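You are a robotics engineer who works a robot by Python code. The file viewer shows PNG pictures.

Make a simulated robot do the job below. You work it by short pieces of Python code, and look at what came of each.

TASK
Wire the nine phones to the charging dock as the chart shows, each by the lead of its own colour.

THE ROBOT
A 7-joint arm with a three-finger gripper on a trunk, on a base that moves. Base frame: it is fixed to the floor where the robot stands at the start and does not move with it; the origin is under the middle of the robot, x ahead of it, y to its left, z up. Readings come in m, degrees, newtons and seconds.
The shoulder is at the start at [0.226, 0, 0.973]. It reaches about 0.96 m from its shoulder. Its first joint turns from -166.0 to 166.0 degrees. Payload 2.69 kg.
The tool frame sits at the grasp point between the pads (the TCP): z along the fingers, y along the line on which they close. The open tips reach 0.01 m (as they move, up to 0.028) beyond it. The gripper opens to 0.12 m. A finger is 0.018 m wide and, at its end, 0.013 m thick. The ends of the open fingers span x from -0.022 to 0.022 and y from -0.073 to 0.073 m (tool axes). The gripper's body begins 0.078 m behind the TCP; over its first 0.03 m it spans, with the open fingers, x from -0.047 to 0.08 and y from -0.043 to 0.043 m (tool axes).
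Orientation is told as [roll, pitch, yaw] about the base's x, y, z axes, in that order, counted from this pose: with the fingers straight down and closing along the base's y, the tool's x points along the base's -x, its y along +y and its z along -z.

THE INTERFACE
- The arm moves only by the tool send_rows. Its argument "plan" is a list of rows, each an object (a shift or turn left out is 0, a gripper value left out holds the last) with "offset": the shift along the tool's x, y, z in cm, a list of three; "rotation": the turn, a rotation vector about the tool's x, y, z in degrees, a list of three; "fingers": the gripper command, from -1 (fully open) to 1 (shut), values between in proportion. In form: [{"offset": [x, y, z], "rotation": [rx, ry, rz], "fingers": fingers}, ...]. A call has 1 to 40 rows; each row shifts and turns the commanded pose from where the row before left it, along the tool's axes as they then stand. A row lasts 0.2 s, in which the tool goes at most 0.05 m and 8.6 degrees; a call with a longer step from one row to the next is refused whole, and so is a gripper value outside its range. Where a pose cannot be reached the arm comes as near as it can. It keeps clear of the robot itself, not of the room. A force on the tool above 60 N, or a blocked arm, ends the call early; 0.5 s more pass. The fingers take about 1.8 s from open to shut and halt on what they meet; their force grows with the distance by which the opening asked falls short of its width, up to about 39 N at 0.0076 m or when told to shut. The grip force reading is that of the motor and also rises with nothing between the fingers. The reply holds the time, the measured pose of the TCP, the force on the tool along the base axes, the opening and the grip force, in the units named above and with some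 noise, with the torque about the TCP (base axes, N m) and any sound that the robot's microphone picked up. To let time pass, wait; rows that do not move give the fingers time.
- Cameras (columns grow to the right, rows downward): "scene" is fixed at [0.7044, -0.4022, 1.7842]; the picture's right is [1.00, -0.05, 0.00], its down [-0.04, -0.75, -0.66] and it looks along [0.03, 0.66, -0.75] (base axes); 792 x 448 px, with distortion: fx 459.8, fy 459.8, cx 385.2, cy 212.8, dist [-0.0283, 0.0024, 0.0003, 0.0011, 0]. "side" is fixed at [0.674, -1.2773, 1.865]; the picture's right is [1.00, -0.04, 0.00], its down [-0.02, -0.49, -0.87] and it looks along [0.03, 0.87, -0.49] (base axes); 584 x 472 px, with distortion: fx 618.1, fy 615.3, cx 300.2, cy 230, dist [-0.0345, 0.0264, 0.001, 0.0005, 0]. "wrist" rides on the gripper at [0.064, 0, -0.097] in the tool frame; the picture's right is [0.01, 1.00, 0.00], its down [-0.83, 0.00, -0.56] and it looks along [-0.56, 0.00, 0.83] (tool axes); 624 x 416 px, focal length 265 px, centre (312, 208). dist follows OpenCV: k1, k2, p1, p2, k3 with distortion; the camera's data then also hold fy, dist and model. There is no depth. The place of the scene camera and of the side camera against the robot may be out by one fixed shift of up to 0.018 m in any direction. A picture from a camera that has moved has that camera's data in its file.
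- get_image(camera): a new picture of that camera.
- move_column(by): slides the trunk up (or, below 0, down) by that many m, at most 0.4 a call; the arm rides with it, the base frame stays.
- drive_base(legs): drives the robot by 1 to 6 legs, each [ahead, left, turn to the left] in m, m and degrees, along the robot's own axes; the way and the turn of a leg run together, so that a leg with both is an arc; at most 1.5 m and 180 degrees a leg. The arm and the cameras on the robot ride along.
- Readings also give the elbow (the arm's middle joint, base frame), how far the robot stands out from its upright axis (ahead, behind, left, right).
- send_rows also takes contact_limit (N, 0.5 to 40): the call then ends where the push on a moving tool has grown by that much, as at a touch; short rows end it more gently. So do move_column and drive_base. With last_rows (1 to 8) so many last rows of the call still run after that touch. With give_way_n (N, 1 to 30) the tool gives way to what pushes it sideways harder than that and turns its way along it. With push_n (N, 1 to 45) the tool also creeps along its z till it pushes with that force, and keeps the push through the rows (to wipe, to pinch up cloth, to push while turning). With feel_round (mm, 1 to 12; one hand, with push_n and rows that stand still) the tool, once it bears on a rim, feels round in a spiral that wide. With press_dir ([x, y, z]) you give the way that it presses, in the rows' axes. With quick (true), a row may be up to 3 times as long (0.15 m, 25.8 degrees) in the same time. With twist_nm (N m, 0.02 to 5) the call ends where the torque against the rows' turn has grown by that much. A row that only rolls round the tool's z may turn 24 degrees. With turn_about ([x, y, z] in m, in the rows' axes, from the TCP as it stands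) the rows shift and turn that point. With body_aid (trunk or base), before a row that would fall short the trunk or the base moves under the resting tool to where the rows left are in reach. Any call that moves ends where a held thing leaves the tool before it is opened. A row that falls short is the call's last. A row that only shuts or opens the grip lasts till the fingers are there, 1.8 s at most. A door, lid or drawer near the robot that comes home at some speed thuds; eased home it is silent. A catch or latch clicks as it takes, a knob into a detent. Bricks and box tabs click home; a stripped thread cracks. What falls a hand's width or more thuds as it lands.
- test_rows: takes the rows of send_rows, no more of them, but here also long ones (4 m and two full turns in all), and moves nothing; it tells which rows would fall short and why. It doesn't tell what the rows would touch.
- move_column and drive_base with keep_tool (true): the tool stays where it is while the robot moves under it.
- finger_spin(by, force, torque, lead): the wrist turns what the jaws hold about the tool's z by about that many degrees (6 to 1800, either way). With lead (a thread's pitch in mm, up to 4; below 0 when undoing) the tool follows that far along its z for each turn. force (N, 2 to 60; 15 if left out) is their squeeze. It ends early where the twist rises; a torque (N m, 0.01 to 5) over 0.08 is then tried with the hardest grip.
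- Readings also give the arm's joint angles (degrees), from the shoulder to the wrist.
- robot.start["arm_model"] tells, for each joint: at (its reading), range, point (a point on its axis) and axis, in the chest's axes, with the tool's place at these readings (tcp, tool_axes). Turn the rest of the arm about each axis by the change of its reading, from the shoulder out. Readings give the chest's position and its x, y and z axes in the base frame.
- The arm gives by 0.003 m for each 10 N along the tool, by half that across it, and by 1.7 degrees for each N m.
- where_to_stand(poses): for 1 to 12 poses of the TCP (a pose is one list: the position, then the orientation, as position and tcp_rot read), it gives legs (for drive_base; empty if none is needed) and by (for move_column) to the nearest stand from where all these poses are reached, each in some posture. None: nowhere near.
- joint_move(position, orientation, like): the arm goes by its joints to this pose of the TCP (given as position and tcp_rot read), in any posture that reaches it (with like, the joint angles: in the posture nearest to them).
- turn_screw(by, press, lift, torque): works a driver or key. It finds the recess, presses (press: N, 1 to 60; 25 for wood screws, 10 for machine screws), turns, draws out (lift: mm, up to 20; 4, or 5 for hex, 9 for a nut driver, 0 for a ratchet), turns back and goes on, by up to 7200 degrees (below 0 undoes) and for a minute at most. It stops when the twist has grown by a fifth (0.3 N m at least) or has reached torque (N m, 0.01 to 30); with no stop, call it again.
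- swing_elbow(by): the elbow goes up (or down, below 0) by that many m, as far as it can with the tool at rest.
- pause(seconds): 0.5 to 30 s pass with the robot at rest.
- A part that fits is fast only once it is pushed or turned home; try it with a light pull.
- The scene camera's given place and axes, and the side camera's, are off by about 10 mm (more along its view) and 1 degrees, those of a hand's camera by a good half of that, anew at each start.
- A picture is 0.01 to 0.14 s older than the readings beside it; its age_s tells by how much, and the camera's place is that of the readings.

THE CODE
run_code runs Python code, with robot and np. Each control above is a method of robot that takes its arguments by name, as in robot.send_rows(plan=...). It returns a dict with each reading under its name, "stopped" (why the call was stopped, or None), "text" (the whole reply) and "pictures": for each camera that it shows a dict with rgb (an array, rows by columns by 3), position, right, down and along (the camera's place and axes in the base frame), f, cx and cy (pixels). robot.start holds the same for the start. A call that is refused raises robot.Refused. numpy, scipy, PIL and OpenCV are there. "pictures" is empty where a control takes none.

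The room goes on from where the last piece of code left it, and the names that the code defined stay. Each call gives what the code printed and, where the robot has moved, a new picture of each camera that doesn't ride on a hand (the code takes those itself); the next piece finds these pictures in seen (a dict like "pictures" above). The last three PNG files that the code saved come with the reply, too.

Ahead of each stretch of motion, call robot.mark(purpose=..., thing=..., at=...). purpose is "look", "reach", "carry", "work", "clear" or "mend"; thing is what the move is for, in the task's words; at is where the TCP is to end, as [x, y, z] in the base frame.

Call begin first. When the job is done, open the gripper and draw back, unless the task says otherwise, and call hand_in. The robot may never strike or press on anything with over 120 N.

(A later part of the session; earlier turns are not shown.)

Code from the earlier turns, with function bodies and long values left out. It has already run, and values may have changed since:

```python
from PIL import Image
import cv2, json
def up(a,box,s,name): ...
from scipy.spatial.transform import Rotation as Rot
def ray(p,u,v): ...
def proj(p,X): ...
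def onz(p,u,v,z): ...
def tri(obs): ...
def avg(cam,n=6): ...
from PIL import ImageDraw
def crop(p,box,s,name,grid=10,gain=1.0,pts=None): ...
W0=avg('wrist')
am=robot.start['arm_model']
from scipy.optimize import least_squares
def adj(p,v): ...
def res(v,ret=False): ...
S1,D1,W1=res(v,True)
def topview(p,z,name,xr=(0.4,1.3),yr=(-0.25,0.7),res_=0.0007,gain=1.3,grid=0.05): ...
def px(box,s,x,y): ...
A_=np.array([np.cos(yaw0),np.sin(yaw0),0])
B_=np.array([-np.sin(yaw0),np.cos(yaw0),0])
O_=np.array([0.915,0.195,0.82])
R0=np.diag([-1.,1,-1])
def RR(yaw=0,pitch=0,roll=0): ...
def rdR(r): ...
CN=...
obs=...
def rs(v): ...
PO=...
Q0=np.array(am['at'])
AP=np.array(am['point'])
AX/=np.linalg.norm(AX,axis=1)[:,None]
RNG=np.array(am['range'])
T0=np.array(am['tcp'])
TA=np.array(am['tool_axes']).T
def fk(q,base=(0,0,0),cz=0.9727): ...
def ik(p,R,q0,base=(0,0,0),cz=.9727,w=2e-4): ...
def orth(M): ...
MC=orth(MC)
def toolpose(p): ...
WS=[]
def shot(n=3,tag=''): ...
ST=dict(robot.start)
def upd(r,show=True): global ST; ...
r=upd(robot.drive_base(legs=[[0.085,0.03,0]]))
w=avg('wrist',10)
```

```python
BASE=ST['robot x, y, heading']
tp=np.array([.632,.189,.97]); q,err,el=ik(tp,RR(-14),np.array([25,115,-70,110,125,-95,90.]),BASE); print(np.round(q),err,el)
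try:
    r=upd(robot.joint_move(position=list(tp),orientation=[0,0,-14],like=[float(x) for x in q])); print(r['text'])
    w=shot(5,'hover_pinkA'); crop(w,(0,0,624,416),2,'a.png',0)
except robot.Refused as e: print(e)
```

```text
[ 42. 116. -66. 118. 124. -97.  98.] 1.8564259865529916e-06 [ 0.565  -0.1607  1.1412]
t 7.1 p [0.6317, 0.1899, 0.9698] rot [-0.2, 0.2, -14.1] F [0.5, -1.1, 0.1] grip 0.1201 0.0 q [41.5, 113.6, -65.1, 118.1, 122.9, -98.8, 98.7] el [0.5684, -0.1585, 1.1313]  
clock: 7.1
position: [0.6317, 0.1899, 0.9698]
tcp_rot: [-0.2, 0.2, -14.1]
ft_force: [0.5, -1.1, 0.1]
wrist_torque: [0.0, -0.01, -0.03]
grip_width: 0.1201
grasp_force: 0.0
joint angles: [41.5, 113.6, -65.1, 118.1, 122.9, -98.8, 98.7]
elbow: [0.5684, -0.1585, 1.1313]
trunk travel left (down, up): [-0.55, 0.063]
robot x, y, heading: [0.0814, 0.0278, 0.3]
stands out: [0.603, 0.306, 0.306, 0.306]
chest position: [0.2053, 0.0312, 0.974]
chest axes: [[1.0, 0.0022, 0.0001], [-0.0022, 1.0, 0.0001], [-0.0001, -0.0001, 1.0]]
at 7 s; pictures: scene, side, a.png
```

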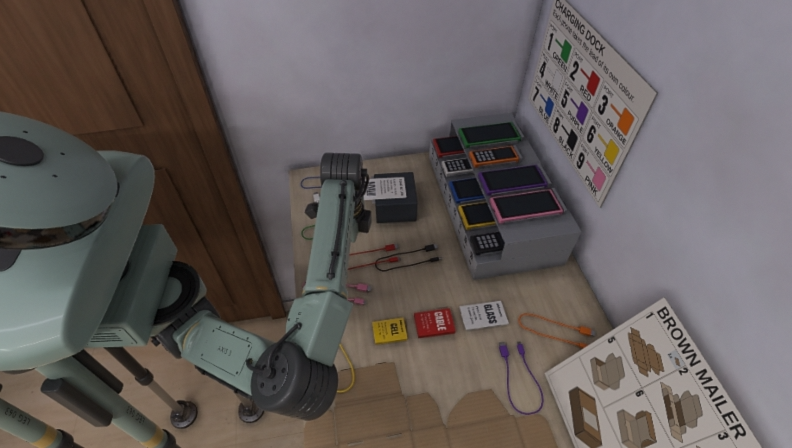

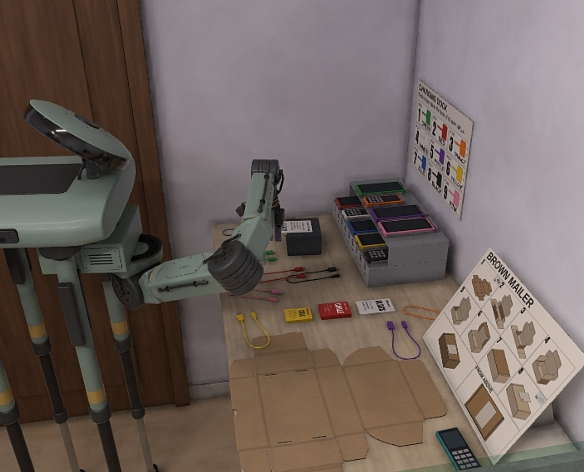

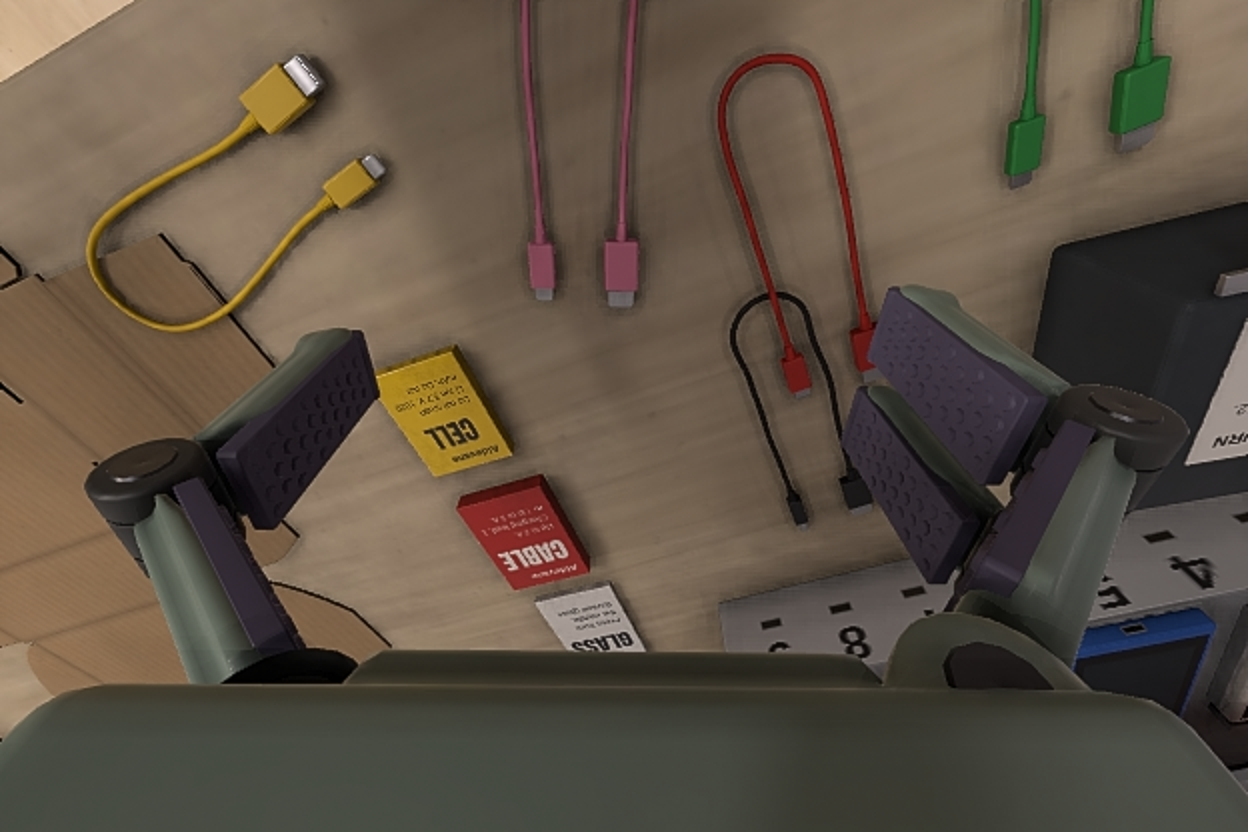

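```python
CAL=np.array([-0.0031,0,-0.0038,-0.0062,-0.0128,-0.0173,1.0])
def camT(cal=None):
    cal=CAL if cal is None else cal
    c=adj(CN,cal[:6]); c['f']=CN['f']*cal[6]; return c
def camW(w,cal=None,d=None):
    c=camT(cal); p,R=w['tp'],w['tR']
    d=w.get('d',np.zeros(6)) if d is None else d
    p=p+d[:3]; R=Rot.from_rotvec(d[3:]).as_matrix()@R
    return dict(position=p+R@c['position'],right=R@c['right'],down=R@c['down'],along=R@c['along'],f=c['f'],cx=312.,cy=208.,rgb=w['rgb'])
def gray(a): return cv2.cvtColor(a,cv2.COLOR_RGB2GRAY).astype(np.float32)
def patch(c,X,e1,e2,h,st):
    g=np.arange(-h,h+1)*st; U,V=np.meshgrid(g,g)
    uv=proj(c,X+U.reshape(-1,1)*e1+V.reshape(-1,1)*e2).reshape(*U.shape,2).astype(np.float32)
    return cv2.remap(c['rgb'],uv[...,0],uv[...,1],cv2.INTER_CUBIC).astype(np.float32),uv
def track(c0,c1,X,e1,e2,size=.012,search=.008,st=.0004,mask=None):
    h=int(size/st); H=h+int(search/st)
    a,uv0=patch(c0,X,e1,e2,h,st); b,uv1=patch(c1,X,e1,e2,H,st)
    for uv,m in((uv0,mask[0]),(uv1[H-h:H+h+1,H-h:H+h+1],mask[1])):
        if uv.min()<2 or uv[...,0].max()>621 or uv[...,1].max()>413: return None
        if m[uv[...,1].astype(int),uv[...,0].astype(int)].any(): return None
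    r0=np.linalg.norm(X-c0['position'])/265/st; r1=np.linalg.norm(X-c1['position'])/265/st; rm=max(r0,r1)*1.05
    a=cv2.GaussianBlur(a,(0,0),.7*np.sqrt(rm*rm-r0*r0)); b=cv2.GaussianBlur(b,(0,0),.7*np.sqrt(rm*rm-r1*r1))
    m=cv2.matchTemplate(b,a,cv2.TM_CCOEFF_NORMED); i,j=np.unravel_index(m.argmax(),m.shape)
    if min(i,j)==0 or i==m.shape[0]-1 or j==m.shape[1]-1: return None
    Hs=np.array([[m[i,j+1]+m[i,j-1]-2*m[i,j],(m[i+1,j+1]+m[i-1,j-1]-m[i+1,j-1]-m[i-1,j+1])/4],[0,m[i+1,j]+m[i-1,j]-2*m[i,j]]]);Hs[1,0]=Hs[0,1]
    ev=np.linalg.eigvalsh(-Hs)
    if ev[0]<=0 or ev[0]<.12*ev[1]: return None
    dx=-np.linalg.solve(Hs,[(m[i,j+1]-m[i,j-1])/2,(m[i+1,j]-m[i-1,j])/2])
    return proj(c1,X+(j+dx[0]-(H-h))*st*e1+(i+dx[1]-(H-h))*st*e2),m[i,j]
def gmask(w):
    m=np.zeros((416,624),np.uint8); m[320:]=1
    if w['grip']>.1:
        cv2.fillPoly(m,[np.array([[38,235],[95,212],[150,162],[184,160],[194,200],[142,268],[160,322],[80,340]]),np.array([[440,139],[482,143],[535,188],[598,200],[560,330],[435,330],[460,292],[415,222]])],1)
    else:
        a=w['grip']*1100
        cv2.fillPoly(m,[np.array([[255-a,110],[370+a,110],[470+a,320],[150-a,320]],np.int32)],1)
    return m.astype(bool)
EX,EY,EZ=np.eye(3); ZT=0.82
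def matches(ws,ref,thr=.93,npts=150):
    cs=[camW(w) for w in ws]; ms=[gmask(w) for w in ws]; c0=cs[ref]; out=[]
    P=cv2.goodFeaturesToTrack(cv2.GaussianBlur(gray(c0['rgb']),(0,0),1),npts,.003,7,mask=(~ms[ref]).astype(np.uint8),blockSize=7)[:,0]
    for u,v in P:
        X=onz(c0,u,v,ZT+.005); e1,e2=EX,EY
        if (X-O_)@A_>0.004:
            o,d=ray(c0,u,v); X=o+d*((O_-o)@A_)/(d@A_); e1,e2=B_,EZ
            if not(0<(X-O_)@B_<.45 and X[2]<ZT+.085): continue
        elif X[0]<.5: continue
        ob={ref:np.array([u,v])}
        for k in range(len(ws)):
            if k==ref: continue
            t=track(c0,cs[k],X,e1,e2,mask=(ms[ref],ms[k]))
            if t is not None and t[1]>thr: ob[k]=t[0]
        if len(ob)>1: out.append((X,ob))
    return out
def triv(cs,ob):
    A=np.zeros((3,3));b=np.zeros(3)
    for k,(u,v) in ob.items():
        o,d=ray(cs[k],u,v); M=np.eye(3)-np.outer(d,d); A+=M*cs[k].get('wt',1); b+=M@o*cs[k].get('wt',1)
    return np.linalg.solve(A,b)
from scipy.sparse import lil_matrix
def BA(ws,M,sp=.0005,sr=.0015,sig=.25,pads=True,verbose=True):
    n=len(ws); m=len(M)
    I=[np.array([i for i,(X,ob) in enumerate(M) if k in ob],int) for k in range(n)]
    U=[np.array([M[i][1][k] for i in I[k]]).reshape(-1,2) for k in range(n)]
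    def f(v):
        cal=v[:7]; d=v[10:10+6*n].reshape(n,6); X=v[10+6*n:].reshape(m,3); r=[]
        for k in range(n):
            if len(I[k]):
                e=(proj(camW(ws[k],cal,d[k]),X[I[k]]).reshape(-1,2)-U[k]).ravel()/sig; r.append(np.sign(e)*np.sqrt(4*np.log1p(e*e/4)))
        r+=[(d/np.r_[[sp]*3,[sr]*3]).ravel(),cal[:3]/.005,cal[3:6]/.012,[(cal[6]-1)/.004,(v[8]-.059)/.001,(v[9]-1)/.02]]
        c=camT(cal)
        r+=[(proj(c,[x*v[9],s*(.06 if b else v[8]),v[7] if b else .01])-uv)/1.5 for (x,s,b),uv in obs]
        return np.concatenate(r)
    v0=np.r_[CAL,-.034,.058,.97,np.zeros(6*n),np.array([X for X,ob in M]).ravel()]
    o=least_squares(f,v0,x_scale=.003,max_nfev=60); v=o.x
    cov=np.linalg.inv(o.jac.T@o.jac)
    if verbose: print('cost',o.cost,'nobs',sum(map(len,I)),'\ncal',v[:10],'\nsd ',np.sqrt(np.diag(cov))[:7]); print(v[10:10+6*n].reshape(n,6))
    return v[:7],v[10:10+6*n].reshape(n,6),v[10+6*n:].reshape(m,3)
M=matches(WS,2)+matches(WS,1,npts=80); print(len(M),[sum(k in ob for X,ob in M) for k in range(3)])
cal,dd,XX=BA(WS,M)
print(np.round(np.sort(XX[:,2]),4))
```

```text
55 [45, 46, 44]
cost 22.133315935934057 nobs 135 
cal [-0.0034  0.0006 -0.0047 -0.0031 -0.0067 -0.0135  0.9997 -0.0349  0.0585  0.972 ] 
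sd  [0.0004 0.0005 0.0009 0.003  0.0032 0.0027 0.0037]
[[ 0.     -0.0001  0.     -0.0007  0.0005  0.0002]
 [-0.0001  0.0001 -0.      0.0005  0.0001 -0.0005]
 [ 0.      0.     -0.      0.0002 -0.0006  0.0001]]
[0.8175 0.8176 0.8179 0.8179 0.8181 0.8181 0.8186 0.8186 0.8187 0.8195 0.8206 0.8207 0.821  0.8214 0.8214 0.8222 0.8224 0.8225 0.8226 0.8227 0.8227 0.8228
 0.823  0.823  0.823  0.8234 0.8241 0.8242 0.8247 0.8247 0.8257 0.8262 0.8263 0.8269 0.8272 0.8274 0.8274 0.8282 0.8293 0.8298 0.8303 0.8307 0.8309 0.8311
 0.8311 0.8313 0.8315 0.8331 0.8437 0.8441 0.8465 0.847  0.8496 0.8522 0.8607]
at 7 s; pictures: none, as the robot has not moved
```

```python
CAL=cal.copy(); ZT=.818
def rect(c,C,yaw,name,size=(.08,.08),st=.0001,gain=1.4,e=None,grid=.005,lines=None,save=True):
    # view of a plane about C: up = e1, left = e2; labels in mm
    y=np.radians(yaw); e1=np.array([np.cos(y),np.sin(y),0]); e2=np.array([-np.sin(y),np.cos(y),0])
    if e is not None: e1,e2=e
    a=np.arange(size[0]/2,-size[0]/2,-st); b=np.arange(size[1]/2,-size[1]/2,-st); Aa,Bb=np.meshgrid(a,b,indexing='ij')
    uv=proj(c,np.array(C)+Aa.reshape(-1,1)*e1+Bb.reshape(-1,1)*e2).reshape(*Aa.shape,2).astype(np.float32)
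    im=Image.fromarray(np.clip(cv2.remap(c['rgb'],uv[...,0],uv[...,1],cv2.INTER_CUBIC)*gain,0,255).astype(np.uint8)); d=ImageDraw.Draw(im)
    for k in range(-int(size[0]/2/grid),int(size[0]/2/grid)+1):
        r=(size[0]/2-k*grid)/st; d.line([0,r,10,r],fill=(255,255,0)); d.text((12,r-5),'%g'%round(k*grid*1000),fill=(255,255,0))
    for k in range(-int(size[1]/2/grid),int(size[1]/2/grid)+1):
        r=(size[1]/2-k*grid)/st; d.line([r,0,r,10],fill=(255,255,0)); d.text((r-6,12),'%g'%round(k*grid*1000),fill=(255,255,0))
    r,cc=size[0]/2/st,size[1]/2/st; d.line([cc-6,r,cc+6,r],fill=(0,255,255)); d.line([cc,r-6,cc,r+6],fill=(0,255,255))
    if save: im.save(name)
    return im
def side_by_side(ims,name):
    W=sum(i.width for i in ims);H=max(i.height for i in ims); o=Image.new('RGB',(W,H)); x=0
    for i in ims: o.paste(i,(x,0)); x+=i.width
    o.save(name)
c=camW(WS[2]); X=onz(c,310.5,132,ZT+.009); print(X)
side_by_side([rect(camW(w),X,-14,'',size=(.07,.04),save=False) for w in WS],'a.png')
crop(WS[2],(110,15,210,115),9,'b.png',10,1.3)
```

```text
[0.6497 0.1854 0.827 ]
at 7 s; pictures: a.png, b.png
```

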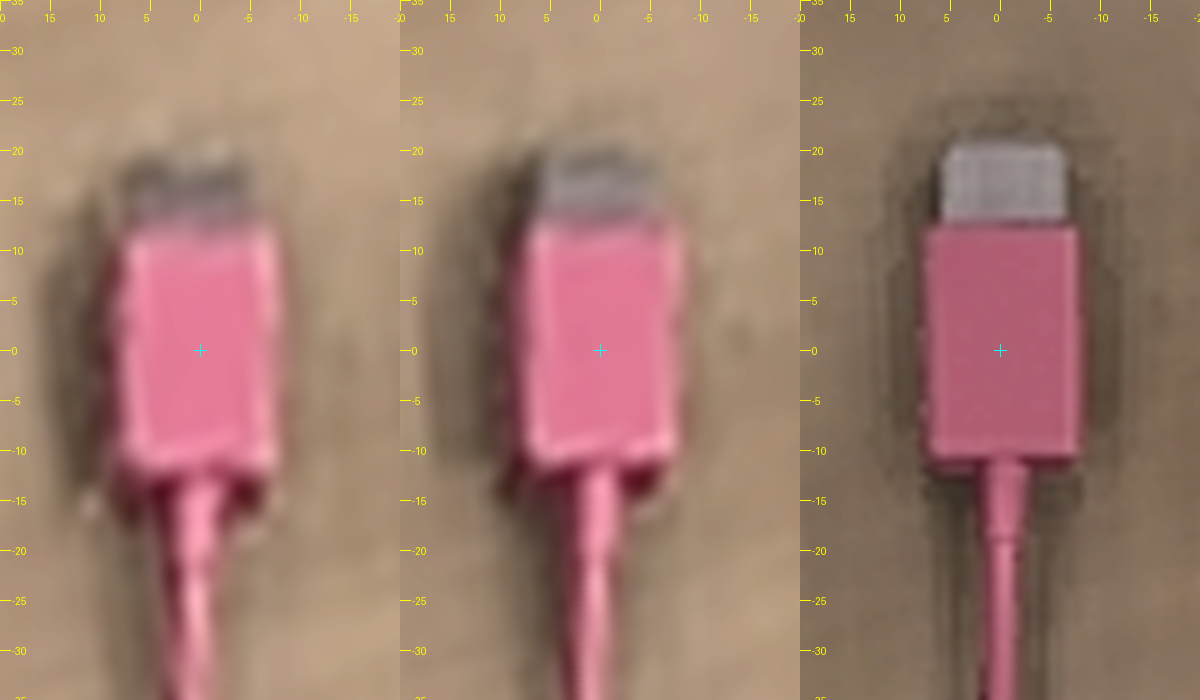

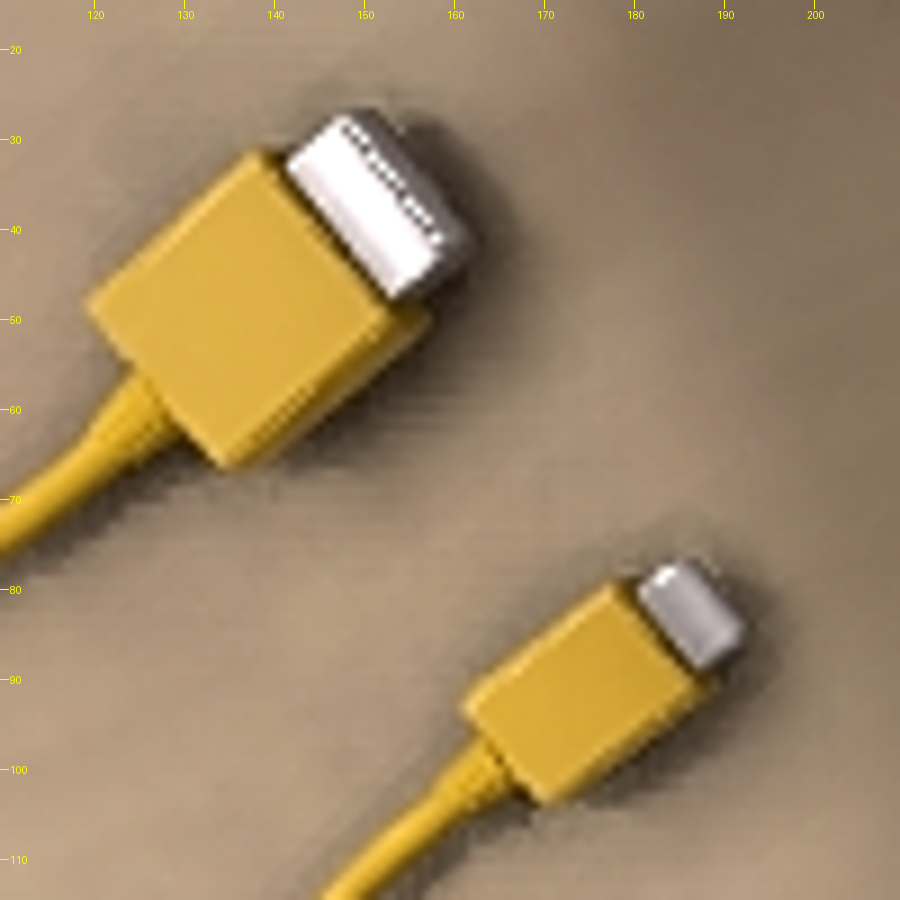

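```python
from scipy.interpolate import CubicSpline, PchipInterpolator
def fcmd(w): return float(np.clip(1-w/0.06,-1,1))
# commanded pose, kept by dead reckoning: position and (yaw,pitch,roll)
CMD=dict(p=np.array([.632,.189,.97]),e=np.array([-14.,0,0]),f=-1.)
def mkrows(ps,es,fs,p0,e0):
    rows=[];p=np.array(p0,float);R=RR(*e0)
    for P_,E_,F_ in zip(ps,es,fs):
        Rn=RR(*E_); row={'offset':[float(x) for x in R.T@(P_-p)*100],'rotation':[float(x) for x in np.degrees(Rot.from_matrix(R.T@Rn).as_rotvec())]}
        if F_ is not None: row['fingers']=float(F_)
        rows.append(row); p=np.array(P_);R=Rn
    return rows
def plan(wps,v=.04,w=7.5,nmin=1,ease=True,start=None):
    # wps: list of (pos, yaw or (yaw,pitch,roll) or None)
    s=start or CMD; Ps=[s['p']];Es=[s['e']]
    for p,e in wps:
        Ps.append(np.array(p,float)); Es.append(Es[-1] if e is None else (np.array([e,0,0.]) if np.isscalar(e) else np.array(e,float)))
    Ps=np.array(Ps);Es=np.array(Es)
    seg=np.maximum(np.maximum(np.linalg.norm(np.diff(Ps,axis=0),axis=1)/v,np.linalg.norm(np.diff(Es,axis=0),axis=1)/w),1e-6)
    t=np.r_[0,np.cumsum(seg)]; f=PchipInterpolator(t,np.c_[Ps,Es]); tt=np.linspace(0,t[-1],2000); Y=f(tt)
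    ds=np.maximum(np.linalg.norm(np.diff(Y[:,:3],axis=0),axis=1)/v,np.linalg.norm(np.diff(Y[:,3:],axis=0),axis=1)/w); S=np.r_[0,np.cumsum(ds)]+np.linspace(0,1e-9,2000)
    n=max(nmin,int(np.ceil(S[-1]-1e-6)),1)
    while True:
        prof=np.minimum(1,np.minimum(np.arange(1,n+1)*.4,np.arange(n,0,-1)*.3)) if ease else np.ones(n)
        if S[-1]*prof.max()/prof.sum()<=1.0001: break
        n+=1
    Z=f(np.interp(np.cumsum(prof)/prof.sum()*S[-1],S,tt)); return Z[:,:3],Z[:,3:]
def resync():
    a=ST['tcp_rot']; y=a[2]+360*round((CMD['e'][0]-a[2])/360)
    CMD['p']=np.array(ST['position']); CMD['e']=np.array([y,a[1],a[0]])
def go(wps,grip=None,gat=0.,v=.04,w=7.5,nmin=1,ease=True,test=True,tail=0,show=True,**kw):
    ps,es=plan(wps,v,w,nmin,ease); ps=list(ps)+[ps[-1]]*tail; es=list(es)+[es[-1]]*tail; n=len(ps); fs=[None]*n
    if grip is not None:
        for i in range(min(int(gat*n),n-1),n): fs[i]=grip
    rows=mkrows(ps,es,fs,CMD['p'],CMD['e'])
    if test:
        t=robot.test_rows(plan=rows[:40])['text']
        if 'short' in t.lower() and not t.lower().startswith('no'): print('TEST:',t); return None
    for k in range(0,n,40):
        r=upd(robot.send_rows(plan=rows[k:k+40],**kw),show)
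        if r['stopped']: resync(); break
    else:
        CMD['p']=np.array(ps[-1]);CMD['e']=np.array(es[-1])
        if np.linalg.norm(CMD['p']-ST['position'])>.002: print('OFF by',np.array(ST['position'])-CMD['p'],r['text'])
    if grip is not None: CMD['f']=grip
    if 'sound' in r['text']: print([l for l in r['text'].split('\n') if 'sound' in l])
    return r
def hd(y): y=np.radians(y); return np.array([np.cos(y),np.sin(y),0.])
def lf(y): return hd(y+90)
g=X+hd(-14)*-.010+lf(-14)*-.0003; g[2]=.868
ps,es=plan([(g,-14.5)],nmin=7); print(robot.test_rows(plan=mkrows(ps,es,[None]*9,CMD['p'],CMD['e'])))
r=go([(g,-14.5)],grip=fcmd(.028),nmin=8)
w=shot(5,'pre_pinkA'); crop(w,(0,0,624,416),2,'a.png',0); print(w['tp'],g)
```

```text
{'stopped': None, 'text': 'every row is in reach', 'every row is in reach': '', 'pictures': {}}
t 9.3 p [0.6394, 0.1879, 0.8676] rot [-0.2, -0.3, -14.1] F [-0.2, 0.4, 0.6] grip 0.0282 0.0 q [41.5, 107.5, -76.6, 125.9, 111.7, -90.4, 100.9] el [0.5839, -0.1707, 1.0898]  
[0.64   0.1878 0.8675] [0.64   0.1875 0.868 ]
at 9 s; pictures: scene, side, a.png
```

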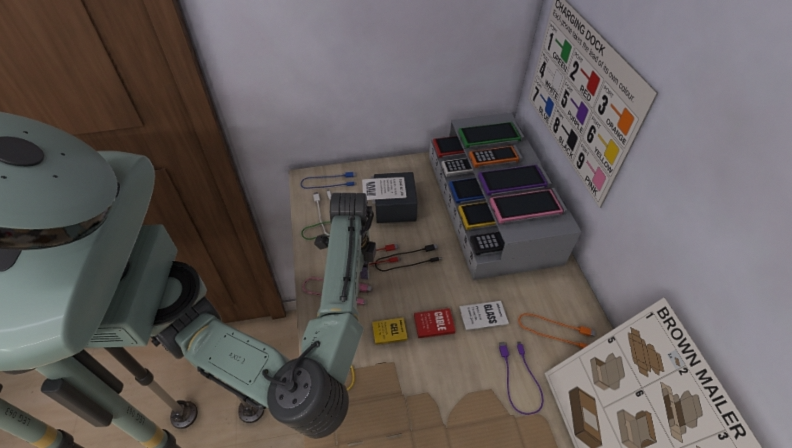

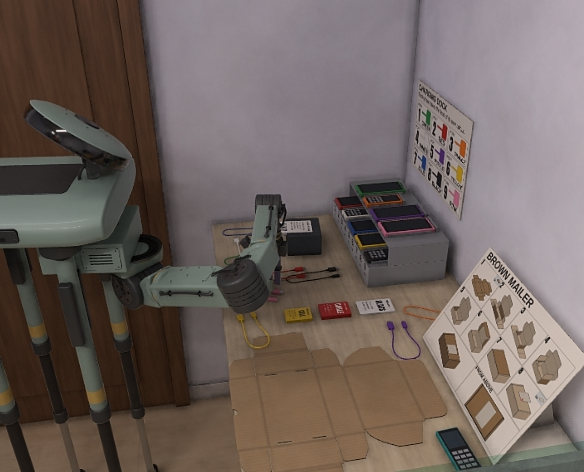

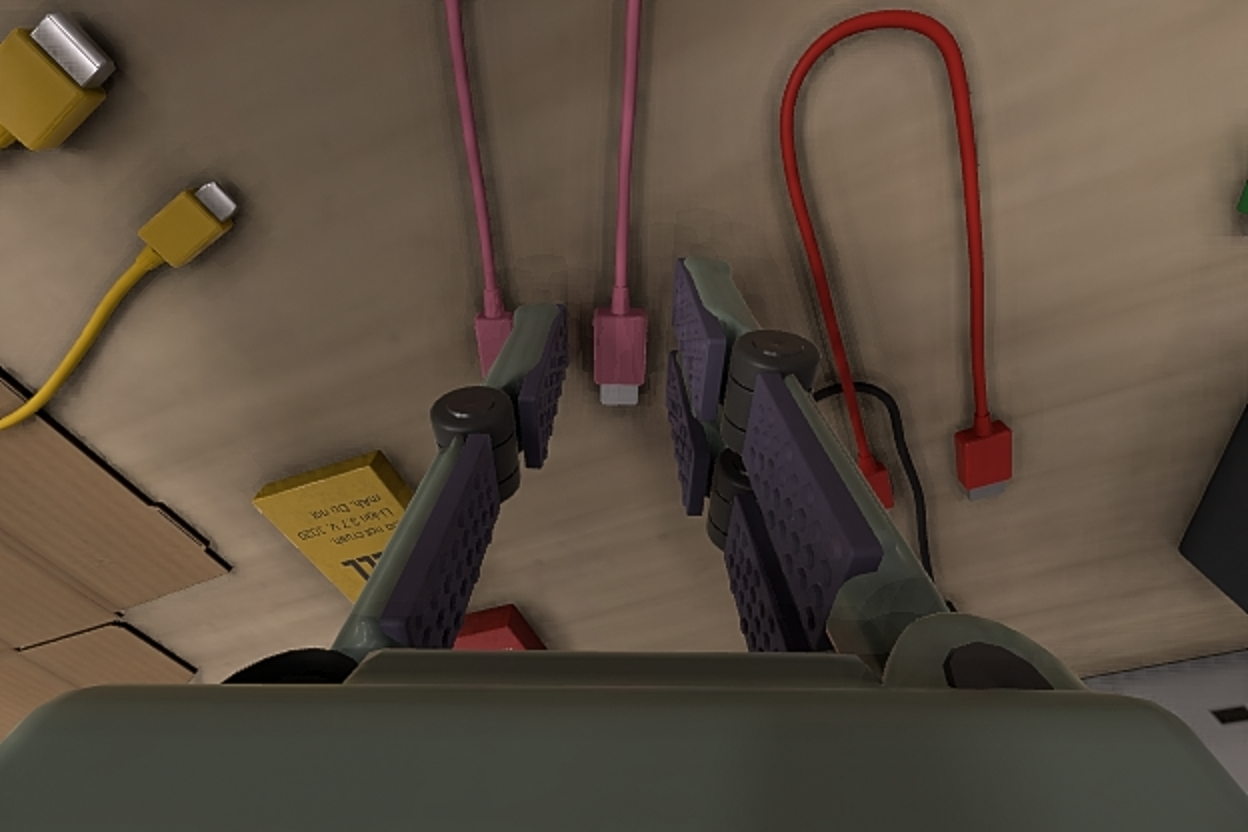

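```python
def eul(R): a=Rot.from_matrix(R@R0.T).as_euler('xyz',degrees=True); return a[::-1]
Rt=orth(TA); pt0=T0+np.array([.126,0,.9727])
CN=dict(position=Rt.T@(W0['position']-pt0),right=Rt.T@W0['right'],down=Rt.T@W0['down'],along=Rt.T@W0['along'],f=W0['f'],cx=312.,cy=208.); print(CN)
MC=orth(np.c_[CN['right'],CN['down'],CN['along']])
for w in WS:
    w['tp'],w['tR']=toolpose(w); print(w['tag'],w['tp'],eul(w['tR']))
CAL[:3]+=[.0006,-.0007,.0007]
M=matches(WS,2)+matches(WS,1,npts=80)+matches(WS,3); print(len(M),[sum(k in ob for X,ob in M) for k in range(4)])
cal,dd,XX=BA(WS,M,sp=.0003,sr=.001); CAL=cal.copy()
print(np.round(np.sort(XX[:,2]),4))
side_by_side([rect(camW(w),X,-14,'',size=(.07,.04),save=False) for w in WS[2:]],'a.png')
crop(WS[3],(230,115,390,270),7,'b.png',10,1.8)
```

```text
{'position': array([ 0.0643,  0.0005, -0.0968]), 'right': array([ 0.0039,  1.    , -0.0003]), 'down': array([-0.8312,  0.0031, -0.556 ]), 'along': array([-0.556 ,  0.0025,  0.8312]), 'f': 264.6, 'cx': 312.0, 'cy': 208.0}
start [0.4083 0.3089 1.1147] [0.0287 0.0115 0.0229]
drive1 [0.4873 0.339  1.1151] [ 0.2197  0.1099 -0.0248]
hover_pinkA [0.6312 0.1884 0.9694] [-14.1719   0.1163  -0.1049]
pre_pinkA [0.6393 0.187  0.8668] [-14.3008  -0.2452  -0.2178]
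61 [47, 47, 49, 5]
cost 25.898590502768247 nobs 148 
cal [-0.0026 -0.0003 -0.004  -0.0032 -0.0087 -0.0125  1.0031 -0.0348  0.0584  0.9723] 
sd  [0.0004 0.0004 0.0008 0.0025 0.0019 0.0023 0.0033]
[[-0.     -0.0001 -0.     -0.0007  0.0004  0.0003]
 [-0.0001  0.0001 -0.      0.0003  0.0001 -0.0002]
 [ 0.0005  0.0001 -0.      0.0003 -0.0008  0.0004]
 [-0.0004 -0.      0.0001  0.0002  0.0001 -0.0007]]
[0.8167 0.8169 0.8171 0.8171 0.8173 0.8173 0.8173 0.8174 0.8177 0.8178 0.8179 0.8184 0.8185 0.8185 0.8185 0.8185 0.8195 0.8197 0.8201 0.8204 0.8206 0.8213
 0.8213 0.8215 0.8216 0.8216 0.8217 0.8218 0.8219 0.822  0.822  0.8222 0.8223 0.823  0.8231 0.8235 0.8238 0.8248 0.8253 0.8257 0.8262 0.8263 0.8264 0.8272
 0.8282 0.8287 0.8291 0.8297 0.8298 0.8299 0.8301 0.8302 0.8304 0.8318 0.843  0.8433 0.8457 0.8463 0.8488 0.8515 0.8604]
at 9 s; pictures: a.png, b.png
```

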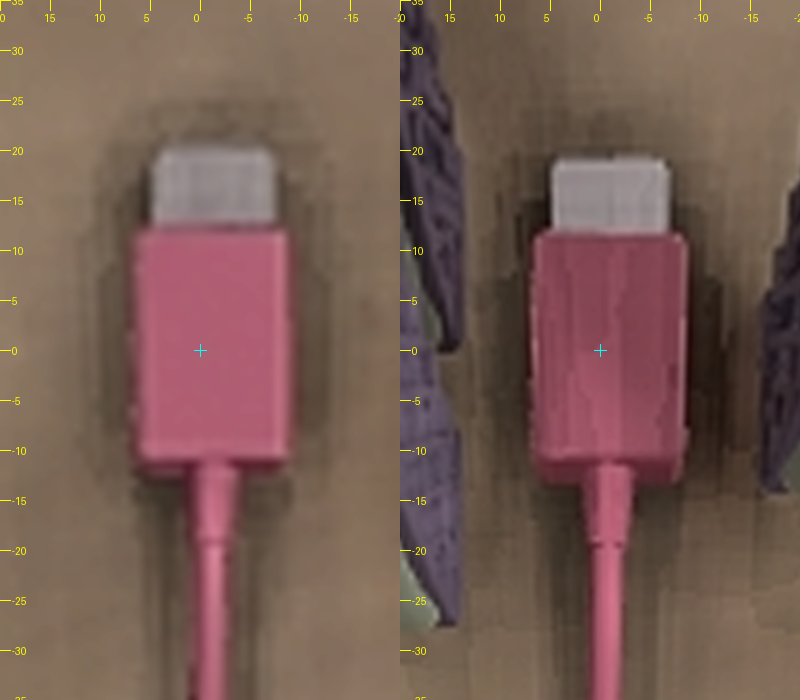

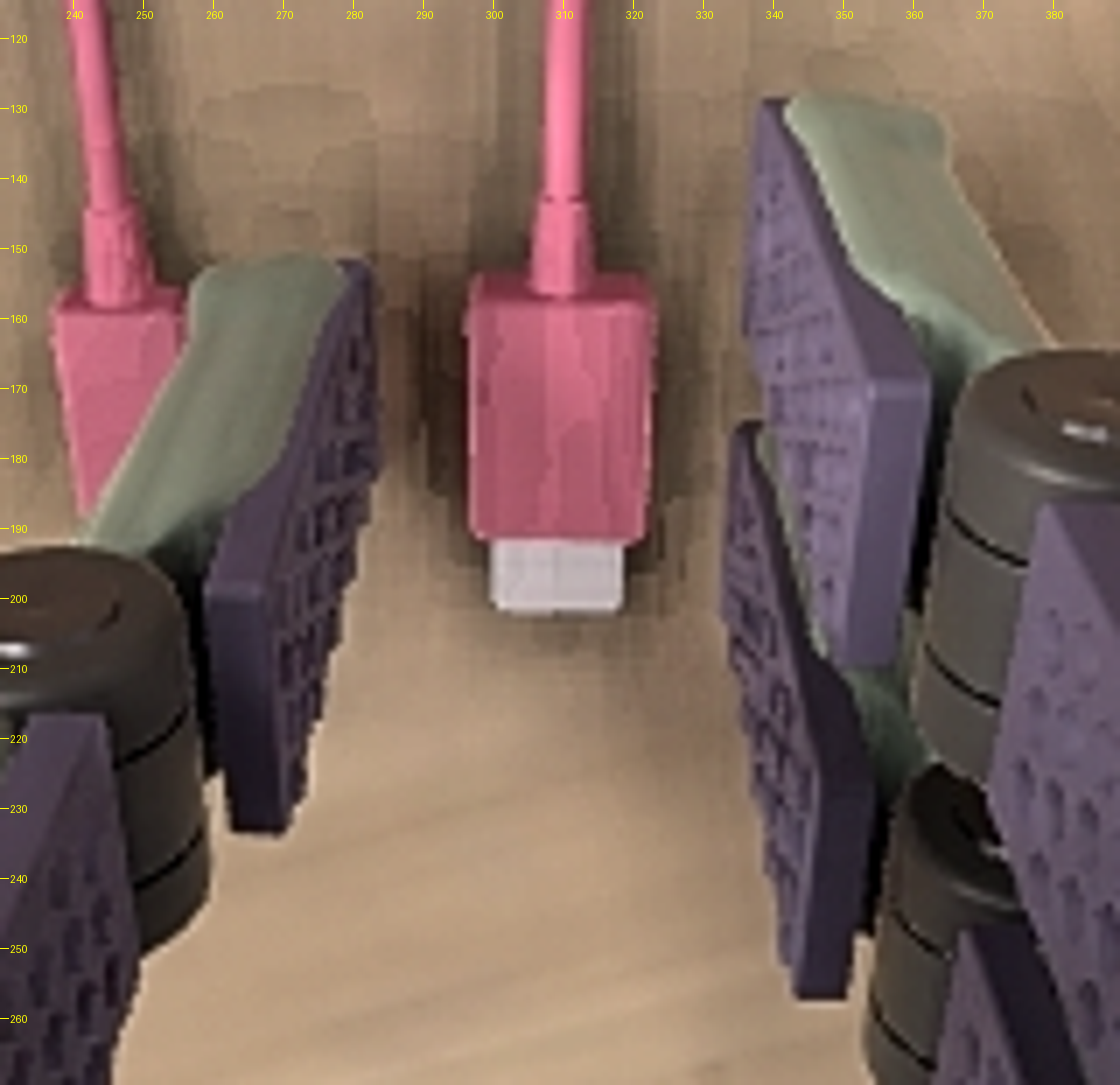

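```python
ct=camT()
def onx(c,u,v,x): o,d=ray(c,u,v); return o+d*(x-o[0])/d[0]
for x,uv in [(.00875,(282.5,151.5)),(.0214,(338,128.7)),(-.0039,(334.5,174.7)),(.00875,(267.5,199)),(-.00875,(270,233.5)),(.0214,(353.5,170)),(-.0214,(343,257.3))]: print(onx(ct,*uv,x))
c=camW(WS[3])
for z in (.824,.825,.826):
    print(z,[onz(c,*uv,z) for uv in [(296.3,158),(323,158),(296.7,191.5),(321.7,191.5)]])
print(onz(c,309.5,153.6,.817),onz(c,309,201.7,.823))
```

```text
[ 0.0088 -0.0137  0.0281]
[0.0214 0.0138 0.0266]
[-0.0039  0.0138  0.0277]
[ 0.0088 -0.0152 -0.0175]
[-0.0088 -0.0157 -0.0164]
[ 0.0214  0.0153 -0.0182]
[-0.0214  0.0154 -0.0169]
0.824 [array([0.6388, 0.1793, 0.824 ]), array([0.6423, 0.1944, 0.824 ]), array([0.6607, 0.1736, 0.824 ]), array([0.6643, 0.1889, 0.824 ])]
0.825 [array([0.6383, 0.1794, 0.825 ]), array([0.6419, 0.1944, 0.825 ]), array([0.6601, 0.1738, 0.825 ]), array([0.6637, 0.1889, 0.825 ])]
0.826 [array([0.6379, 0.1796, 0.826 ]), array([0.6415, 0.1945, 0.826 ]), array([0.6595, 0.174 , 0.826 ]), array([0.6631, 0.189 , 0.826 ])]
[0.6408 0.1866 0.817 ] [0.6705 0.1791 0.823 ]
at 9 s; pictures: none, as the robot has not moved
```

```python
def corr(w,p,e):
    # command that brings the true pose (from picture w) to p,e
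    de=eul(w['tR'])-CMD['e']; de=(de+180)%360-180
    e=np.array([e,0,0.]) if np.isscalar(e) else np.array(e,float)
    return np.array(p)-(w['tp']-CMD['p']), e-de
p,e=corr(WS[-1],[.6405,.1868,.850],-14.4)
ps,es=plan([(p,e)],v=.008)
for k in range(1,9): ps=np.r_[ps,[p-[0,0,.001*k]]]; es=np.r_[es,[e]]
rows=mkrows(ps,es,[None]*len(ps),CMD['p'],CMD['e'])
r=upd(robot.send_rows(plan=rows,contact_limit=2.5)); print(r['text'])
w=shot(1,'touch'); print(w['tp'],eul(w['tR']))
```

```text
t 11.5 p [0.6409, 0.187, 0.8484] rot [0.0, 0.1, -14.5] F [-0.8, 0.2, -0.1] grip 0.0282 0.1 q [41.4, 105.9, -79.0, 126.7, 109.3, -89.0, 101.3] el [0.5863, -0.1672, 1.0769] STOP stopped in row 8: the force on the tool changed by as much as was asked; the commanded pose now lies on the row's line, as far along as the tool got
clock: 11.5
position: [0.6409, 0.187, 0.8484]
tcp_rot: [0.0, 0.1, -14.5]
ft_force: [-0.8, 0.2, -0.1]
wrist_torque: [0.04, 0.01, 0.0]
grip_width: 0.0282
grasp_force: 0.1
joint angles: [41.4, 105.9, -79.0, 126.7, 109.3, -89.0, 101.3]
elbow: [0.5863, -0.1672, 1.0769]
joints allow a turn about the tool's z of: [70.0, -280.0]
trunk travel left (down, up): [-0.55, 0.063]
robot x, y, heading: [0.0814, 0.0278, 0.3]
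stands out: [0.611, 0.306, 0.306, 0.306]
chest position: [0.2053, 0.0312, 0.9735]
chest axes: [[1.0, 0.0022, 0.0], [-0.0022, 1.0, 0.0], [0.0, 0.0, 1.0]]
stopped in row 8: the force on the tool changed by as much as was asked; the commanded pose now lies on the row's line, as far along as the tool got
[0.6414 0.1869 0.8481] [-14.5439   0.1485   0.0089]
at 12 s; pictures: scene, side
```

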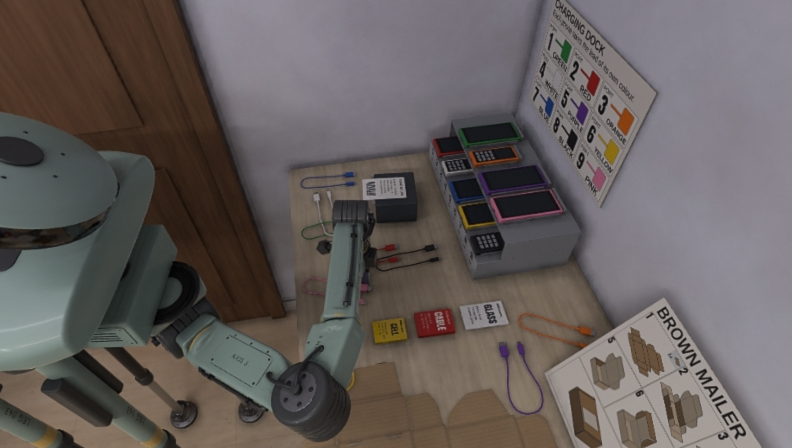

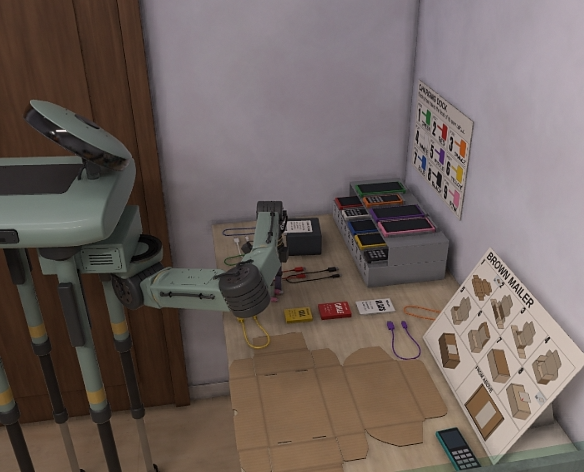

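```python
print(len(rows),ps[:,2]); resync()
WS.pop(); w=shot(5,'touch')
crop(w,(230,115,390,270),7,'b.png',10,1.8)
M=matches(WS,2)+matches(WS,1,npts=80)+matches(WS,3,thr=.9)+matches(WS,4,thr=.9); print(len(M),[sum(k in ob for X,ob in M) for k in range(5)])
cal,dd,XX=BA(WS,M,sp=.0003,sr=.001)
for (X_,ob),Y in zip(M,XX):
    if 3 in ob or 4 in ob: print(Y,list(ob))
```

```text
11 [0.8628 0.8551 0.8512 0.8502 0.8492 0.8482 0.8472 0.8462 0.8452 0.8442 0.8432]
98 [48, 48, 59, 42, 37]
cost 35.52339539377695 nobs 234 
cal [-0.0024 -0.0005 -0.0038 -0.0051 -0.0108 -0.012   1.0034 -0.0346  0.0583  0.9728] 
sd  [0.0003 0.0003 0.0008 0.0021 0.0016 0.0022 0.0031]
[[-0.     -0.0001 -0.0001 -0.0008  0.0005  0.0002]
 [-0.0001  0.      0.      0.0002 -0.     -0.0004]
 [ 0.0006  0.0003 -0.      0.0007 -0.0009 -0.0001]
 [-0.0001 -0.      0.0004  0.0002 -0.0001  0.0001]
 [-0.0003 -0.0001 -0.0003 -0.0002  0.0002 -0.0003]]
[0.5972 0.0648 0.8203] [2, 4]
[0.5992 0.0735 0.8203] [2, 3, 4]
[0.588  0.0929 0.8192] [3, 4]
[0.5825 0.091  0.8192] [3, 4]
[0.5907 0.0884 0.8192] [3, 4]
[0.5983 0.0651 0.8205] [3, 2, 4]
[0.5824 0.0821 0.8192] [3, 4]
[0.7137 0.3055 0.8194] [3, 4]
[0.7337 0.308  0.8217] [3, 4]
[0.5581 0.0801 0.818 ] [3, 2]
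[ 0.7207 -0.0123  0.8163] [3, 4]
[0.559  0.0752 0.818 ] [3, 2]
[0.5912 0.0645 0.8205] [3, 2]
[0.5825 0.0952 0.8192] [3, 4]
[0.7162 0.2983 0.8163] [3, 4]
[0.5988 0.0743 0.8203] [3, 2, 4]
[0.7062 0.302  0.8155] [3, 4]
[0.5961 0.0609 0.8204] [3, 2]
[ 0.694  -0.0026  0.8161] [3, 4]
[0.7079 0.2922 0.8159] [3, 4]
[0.5956 0.0796 0.8198] [3, 2, 4]
[0.714  0.3122 0.819 ] [3, 0, 1, 4]
[0.5951 0.0563 0.8201] [3, 2]
[0.5831 0.0732 0.8204] [3, 2]
[0.5883 0.0929 0.8192] [4, 3]
[0.5825 0.0912 0.8191] [4, 3]
[0.5837 0.0869 0.819 ] [4, 3]
[ 0.7048 -0.0073  0.8162] [4, 3]
[0.591  0.0879 0.8191] [4, 3]
[0.5825 0.082  0.8191] [4, 3]
[0.5976 0.065  0.8204] [4, 2, 3]
[0.7155 0.3056 0.8193] [4, 3]
[0.7346 0.3084 0.8214] [4, 3]
[0.7104 0.3018 0.8164] [4, 3]
[0.5821 0.0952 0.8191] [4, 3]
[0.7168 0.2985 0.8167] [4, 3]
[0.5912 0.0928 0.8192] [4, 3]
[0.5987 0.0738 0.8202] [4, 2, 3]
[0.7092 0.3092 0.8191] [4, 0, 1, 3]
[0.7079 0.2934 0.8158] [4, 3]
[ 0.6954 -0.0022  0.8162] [4, 3]
[0.5992 0.0793 0.8198] [4, 2, 3]
[0.5985 0.2429 0.8145] [4, 2, 3]
at 12 s; pictures: b.png
```

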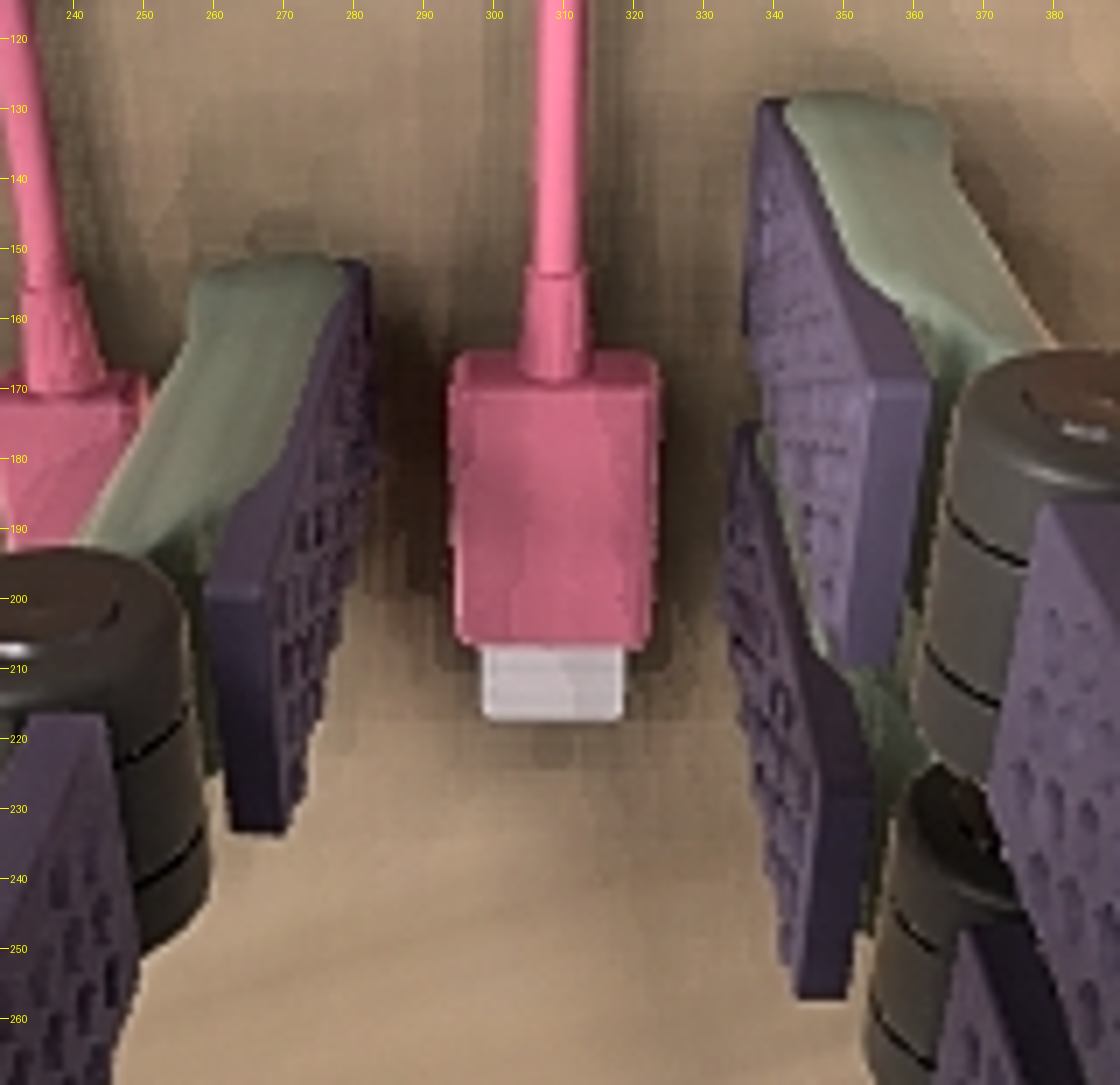

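```python
CAL=cal.copy()
rows=[{'offset':[0,0,.1]} for i in range(8)]
r=upd(robot.send_rows(plan=rows,contact_limit=5)); print(r['text'][-300:])
w=shot(3,'touch2'); print(w['tp'],eul(w['tR']))
```

```text
t 12.8 p [0.6409, 0.187, 0.8484] rot [0.0, 0.1, -14.5] F [-0.1, -0.1, 0.7] grip 0.0282 0.1 q [41.4, 105.8, -79.0, 126.7, 109.3, -89.1, 101.3] el [0.5883, -0.1693, 1.0773] STOP stopped in row 4: the force on the tool changed by as much as was asked; the commanded pose now lies on the row's line, as far along as the tool got
ut: [0.611, 0.306, 0.306, 0.306]
chest position: [0.2058, 0.0304, 0.9716]
chest axes: [[1.0, 0.0022, 0.0001], [-0.0022, 1.0, 0.0], [-0.0001, 0.0, 1.0]]
stopped in row 4: the force on the tool changed by as much as was asked; the commanded pose now lies on the row's line, as far along as the tool got
[0.6413 0.187  0.8481] [-14.5384   0.1434   0.008 ]
at 13 s; pictures: scene, side
```

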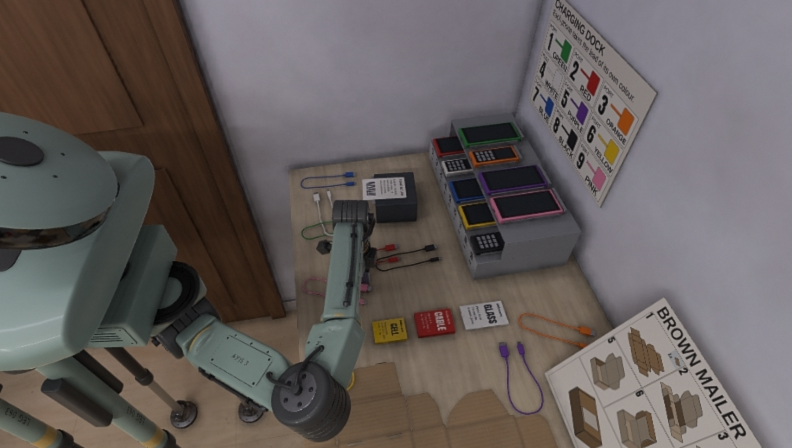

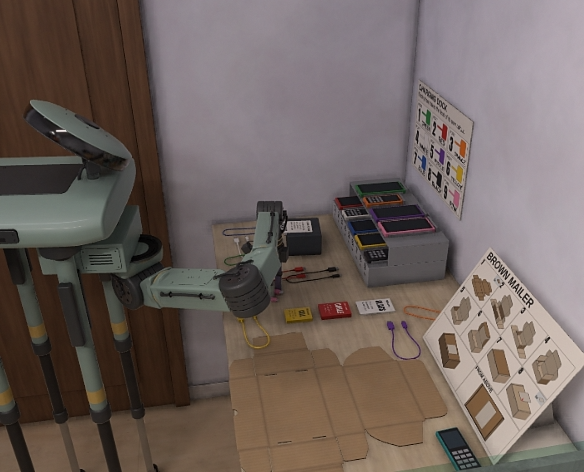

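```python
resync(); WS.pop()
obs2=[((.009,-1,0),(282.5,151.5)),((.022,1,0),(338,128.7)),((-.004,1,0),(334.5,174.7)),((.009,-1,1),(267.5,199)),((-.009,-1,1),(270,233.5)),((.022,1,1),(353.5,170)),((-.022,1,1),(343,257.3))]
def BA(ws,M,sp=.0003,sr=.001,sig=.25,verbose=True):
    n=len(ws); m=len(M)
    I=[np.array([i for i,(X,ob) in enumerate(M) if k in ob],int) for k in range(n)]
    U=[np.array([M[i][1][k] for i in I[k]]).reshape(-1,2) for k in range(n)]
    def f(v):
        cal=v[:7]; d=v[10:10+6*n].reshape(n,6); X=v[10+6*n:].reshape(m,3); r=[]
        for k in range(n):
            if len(I[k]):
                e=(proj(camW(ws[k],cal,d[k]),X[I[k]]).reshape(-1,2)-U[k]).ravel()/sig; r.append(np.sign(e)*np.sqrt(4*np.log1p(e*e/4)))
        r+=[(d/np.r_[[sp]*3,[sr]*3]).ravel(),cal[:3]/.005,cal[3:6]/.012,[(cal[6]-1)/.004,(v[9]-.028)/.0003]]
        c=camT(cal)
        r+=[(proj(c,[x,s*(.06+b*v[8]),.01-b*v[7]])-uv)/1. for (x,s,b),uv in obs]
        r+=[(proj(c,[x,s*(.0141+b*v[8]),v[9]-b*v[7]])-uv)/1. for (x,s,b),uv in obs2]
        return np.concatenate(r)
    v0=np.r_[CAL,.046,.0016,.028,np.zeros(6*n),np.array([X for X,ob in M]).ravel()]
    o=least_squares(f,v0,x_scale=.003,max_nfev=60); v=o.x
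    cov=np.linalg.inv(o.jac.T@o.jac)
    if verbose: print('cost',o.cost,'nobs',sum(map(len,I)),'\ncal',v[:10],'\nsd ',np.sqrt(np.diag(cov))[:7]); print(v[10:10+6*n].reshape(n,6)); print(np.round(o.fun[-38:],1))
    return v[:7],v[10:10+6*n].reshape(n,6),v[10+6*n:].reshape(m,3)
cal,dd,XX=BA(WS,M); CAL=cal.copy(); print(np.round(np.sort(XX[:,2]),4)[:40])
for w,d in zip(WS,dd): w['d']=d
cs=[camW(w) for w in WS]
for a,b in [((296.3,158),(294,170.3)),((323,158),(323.7,170.3)),((296.7,191.5),(295,206.5)),((321.7,191.5),(322,207)),((309.5,153.6),(309,164.7)),((309,201.7),(308.5,217.3))]:
    print(triv(cs,{3:a,4:b}))
```

```text
cost 39.47636816254167 nobs 234 
cal [-0.0006 -0.0006 -0.0072 -0.0044 -0.0103 -0.0146  1.0038  0.0459  0.0019  0.0281] 
sd  [0.0003 0.0003 0.0005 0.0018 0.0014 0.0017 0.0029]
[[-0.     -0.0002 -0.0001 -0.0008  0.0006  0.0001]
 [-0.0002  0.0001 -0.      0.0003  0.0002 -0.0004]
 [ 0.0006  0.0003  0.      0.0007 -0.0009 -0.    ]
 [-0.0001 -0.0001  0.0004  0.0002 -0.0001  0.0001]
 [-0.0003 -0.0001 -0.0003 -0.0001  0.0002 -0.0003]]
[-0.1  0.9  0.5  0.  -0.2 -0.1  0.3  1.4 -0.  -0.2 -0.1 -0.4 -0.2 -1.5 -0.6  1.1 -0.  -0.2  0.1  0.4 -0.4 -1.1  0.5  0.4 -0.1  0.4 -0.2 -0.5 -0.1  0.1 -0.5
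 -0.5  0.3  1.1  0.5 -1.1  0.5  0.3]
[0.8182 0.8189 0.8192 0.8193 0.8194 0.8195 0.8195 0.8196 0.8197 0.8197 0.8198 0.8201 0.8204 0.8206 0.8208 0.8208 0.8209 0.821  0.821  0.8214 0.8214 0.8214
 0.8216 0.8224 0.8224 0.8224 0.8224 0.8225 0.8225 0.8225 0.8225 0.8225 0.8225 0.8225 0.8225 0.8225 0.8225 0.8226 0.8227 0.8228]
[0.6381 0.1793 0.8248]
[0.6407 0.1947 0.8272]
[0.6611 0.1733 0.8237]
[0.6608 0.1894 0.8303]
[0.6412 0.1866 0.8152]
[0.6707 0.1791 0.8235]
at 13 s; pictures: none, as the robot has not moved
```

```python
ZT=.820; ct=camT()
for uv in [(294,170.3),(323.7,170.3),(295,206.5),(322,207)]: print(onz(ct,*uv,.0281-.008))
print(onz(ct,309,164.7,.0281),onz(ct,308.5,217.3,.0281-.006))
r=go([(CMD['p']+[0,0,.0006],None)],grip=fcmd(.011),test=False,tail=3)
w=shot(5,'grip'); print(w['tp'],eul(w['tR'])); crop(w,(230,115,390,270),7,'b.png',10,1.8)
```

```text
[ 0.0024 -0.0077  0.0201]
[0.0026 0.0076 0.0201]
[-0.0202 -0.0076  0.0201]
[-0.0203  0.0076  0.0201]
[ 0.0019 -0.      0.0281] [-0.0291  0.0001  0.0221]
t 14.4 p [0.6409, 0.187, 0.8485] rot [0.0, 0.1, -14.5] F [-0.1, 0.0, 0.3] grip 0.0159 22.2 q [41.4, 105.8, -79.0, 126.7, 109.3, -89.1, 101.3] el [0.5851, -0.1709, 1.077]  
[0.6413 0.1869 0.8481] [-14.5439   0.1485   0.0089]
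at 14 s; pictures: scene, side, b.png
```

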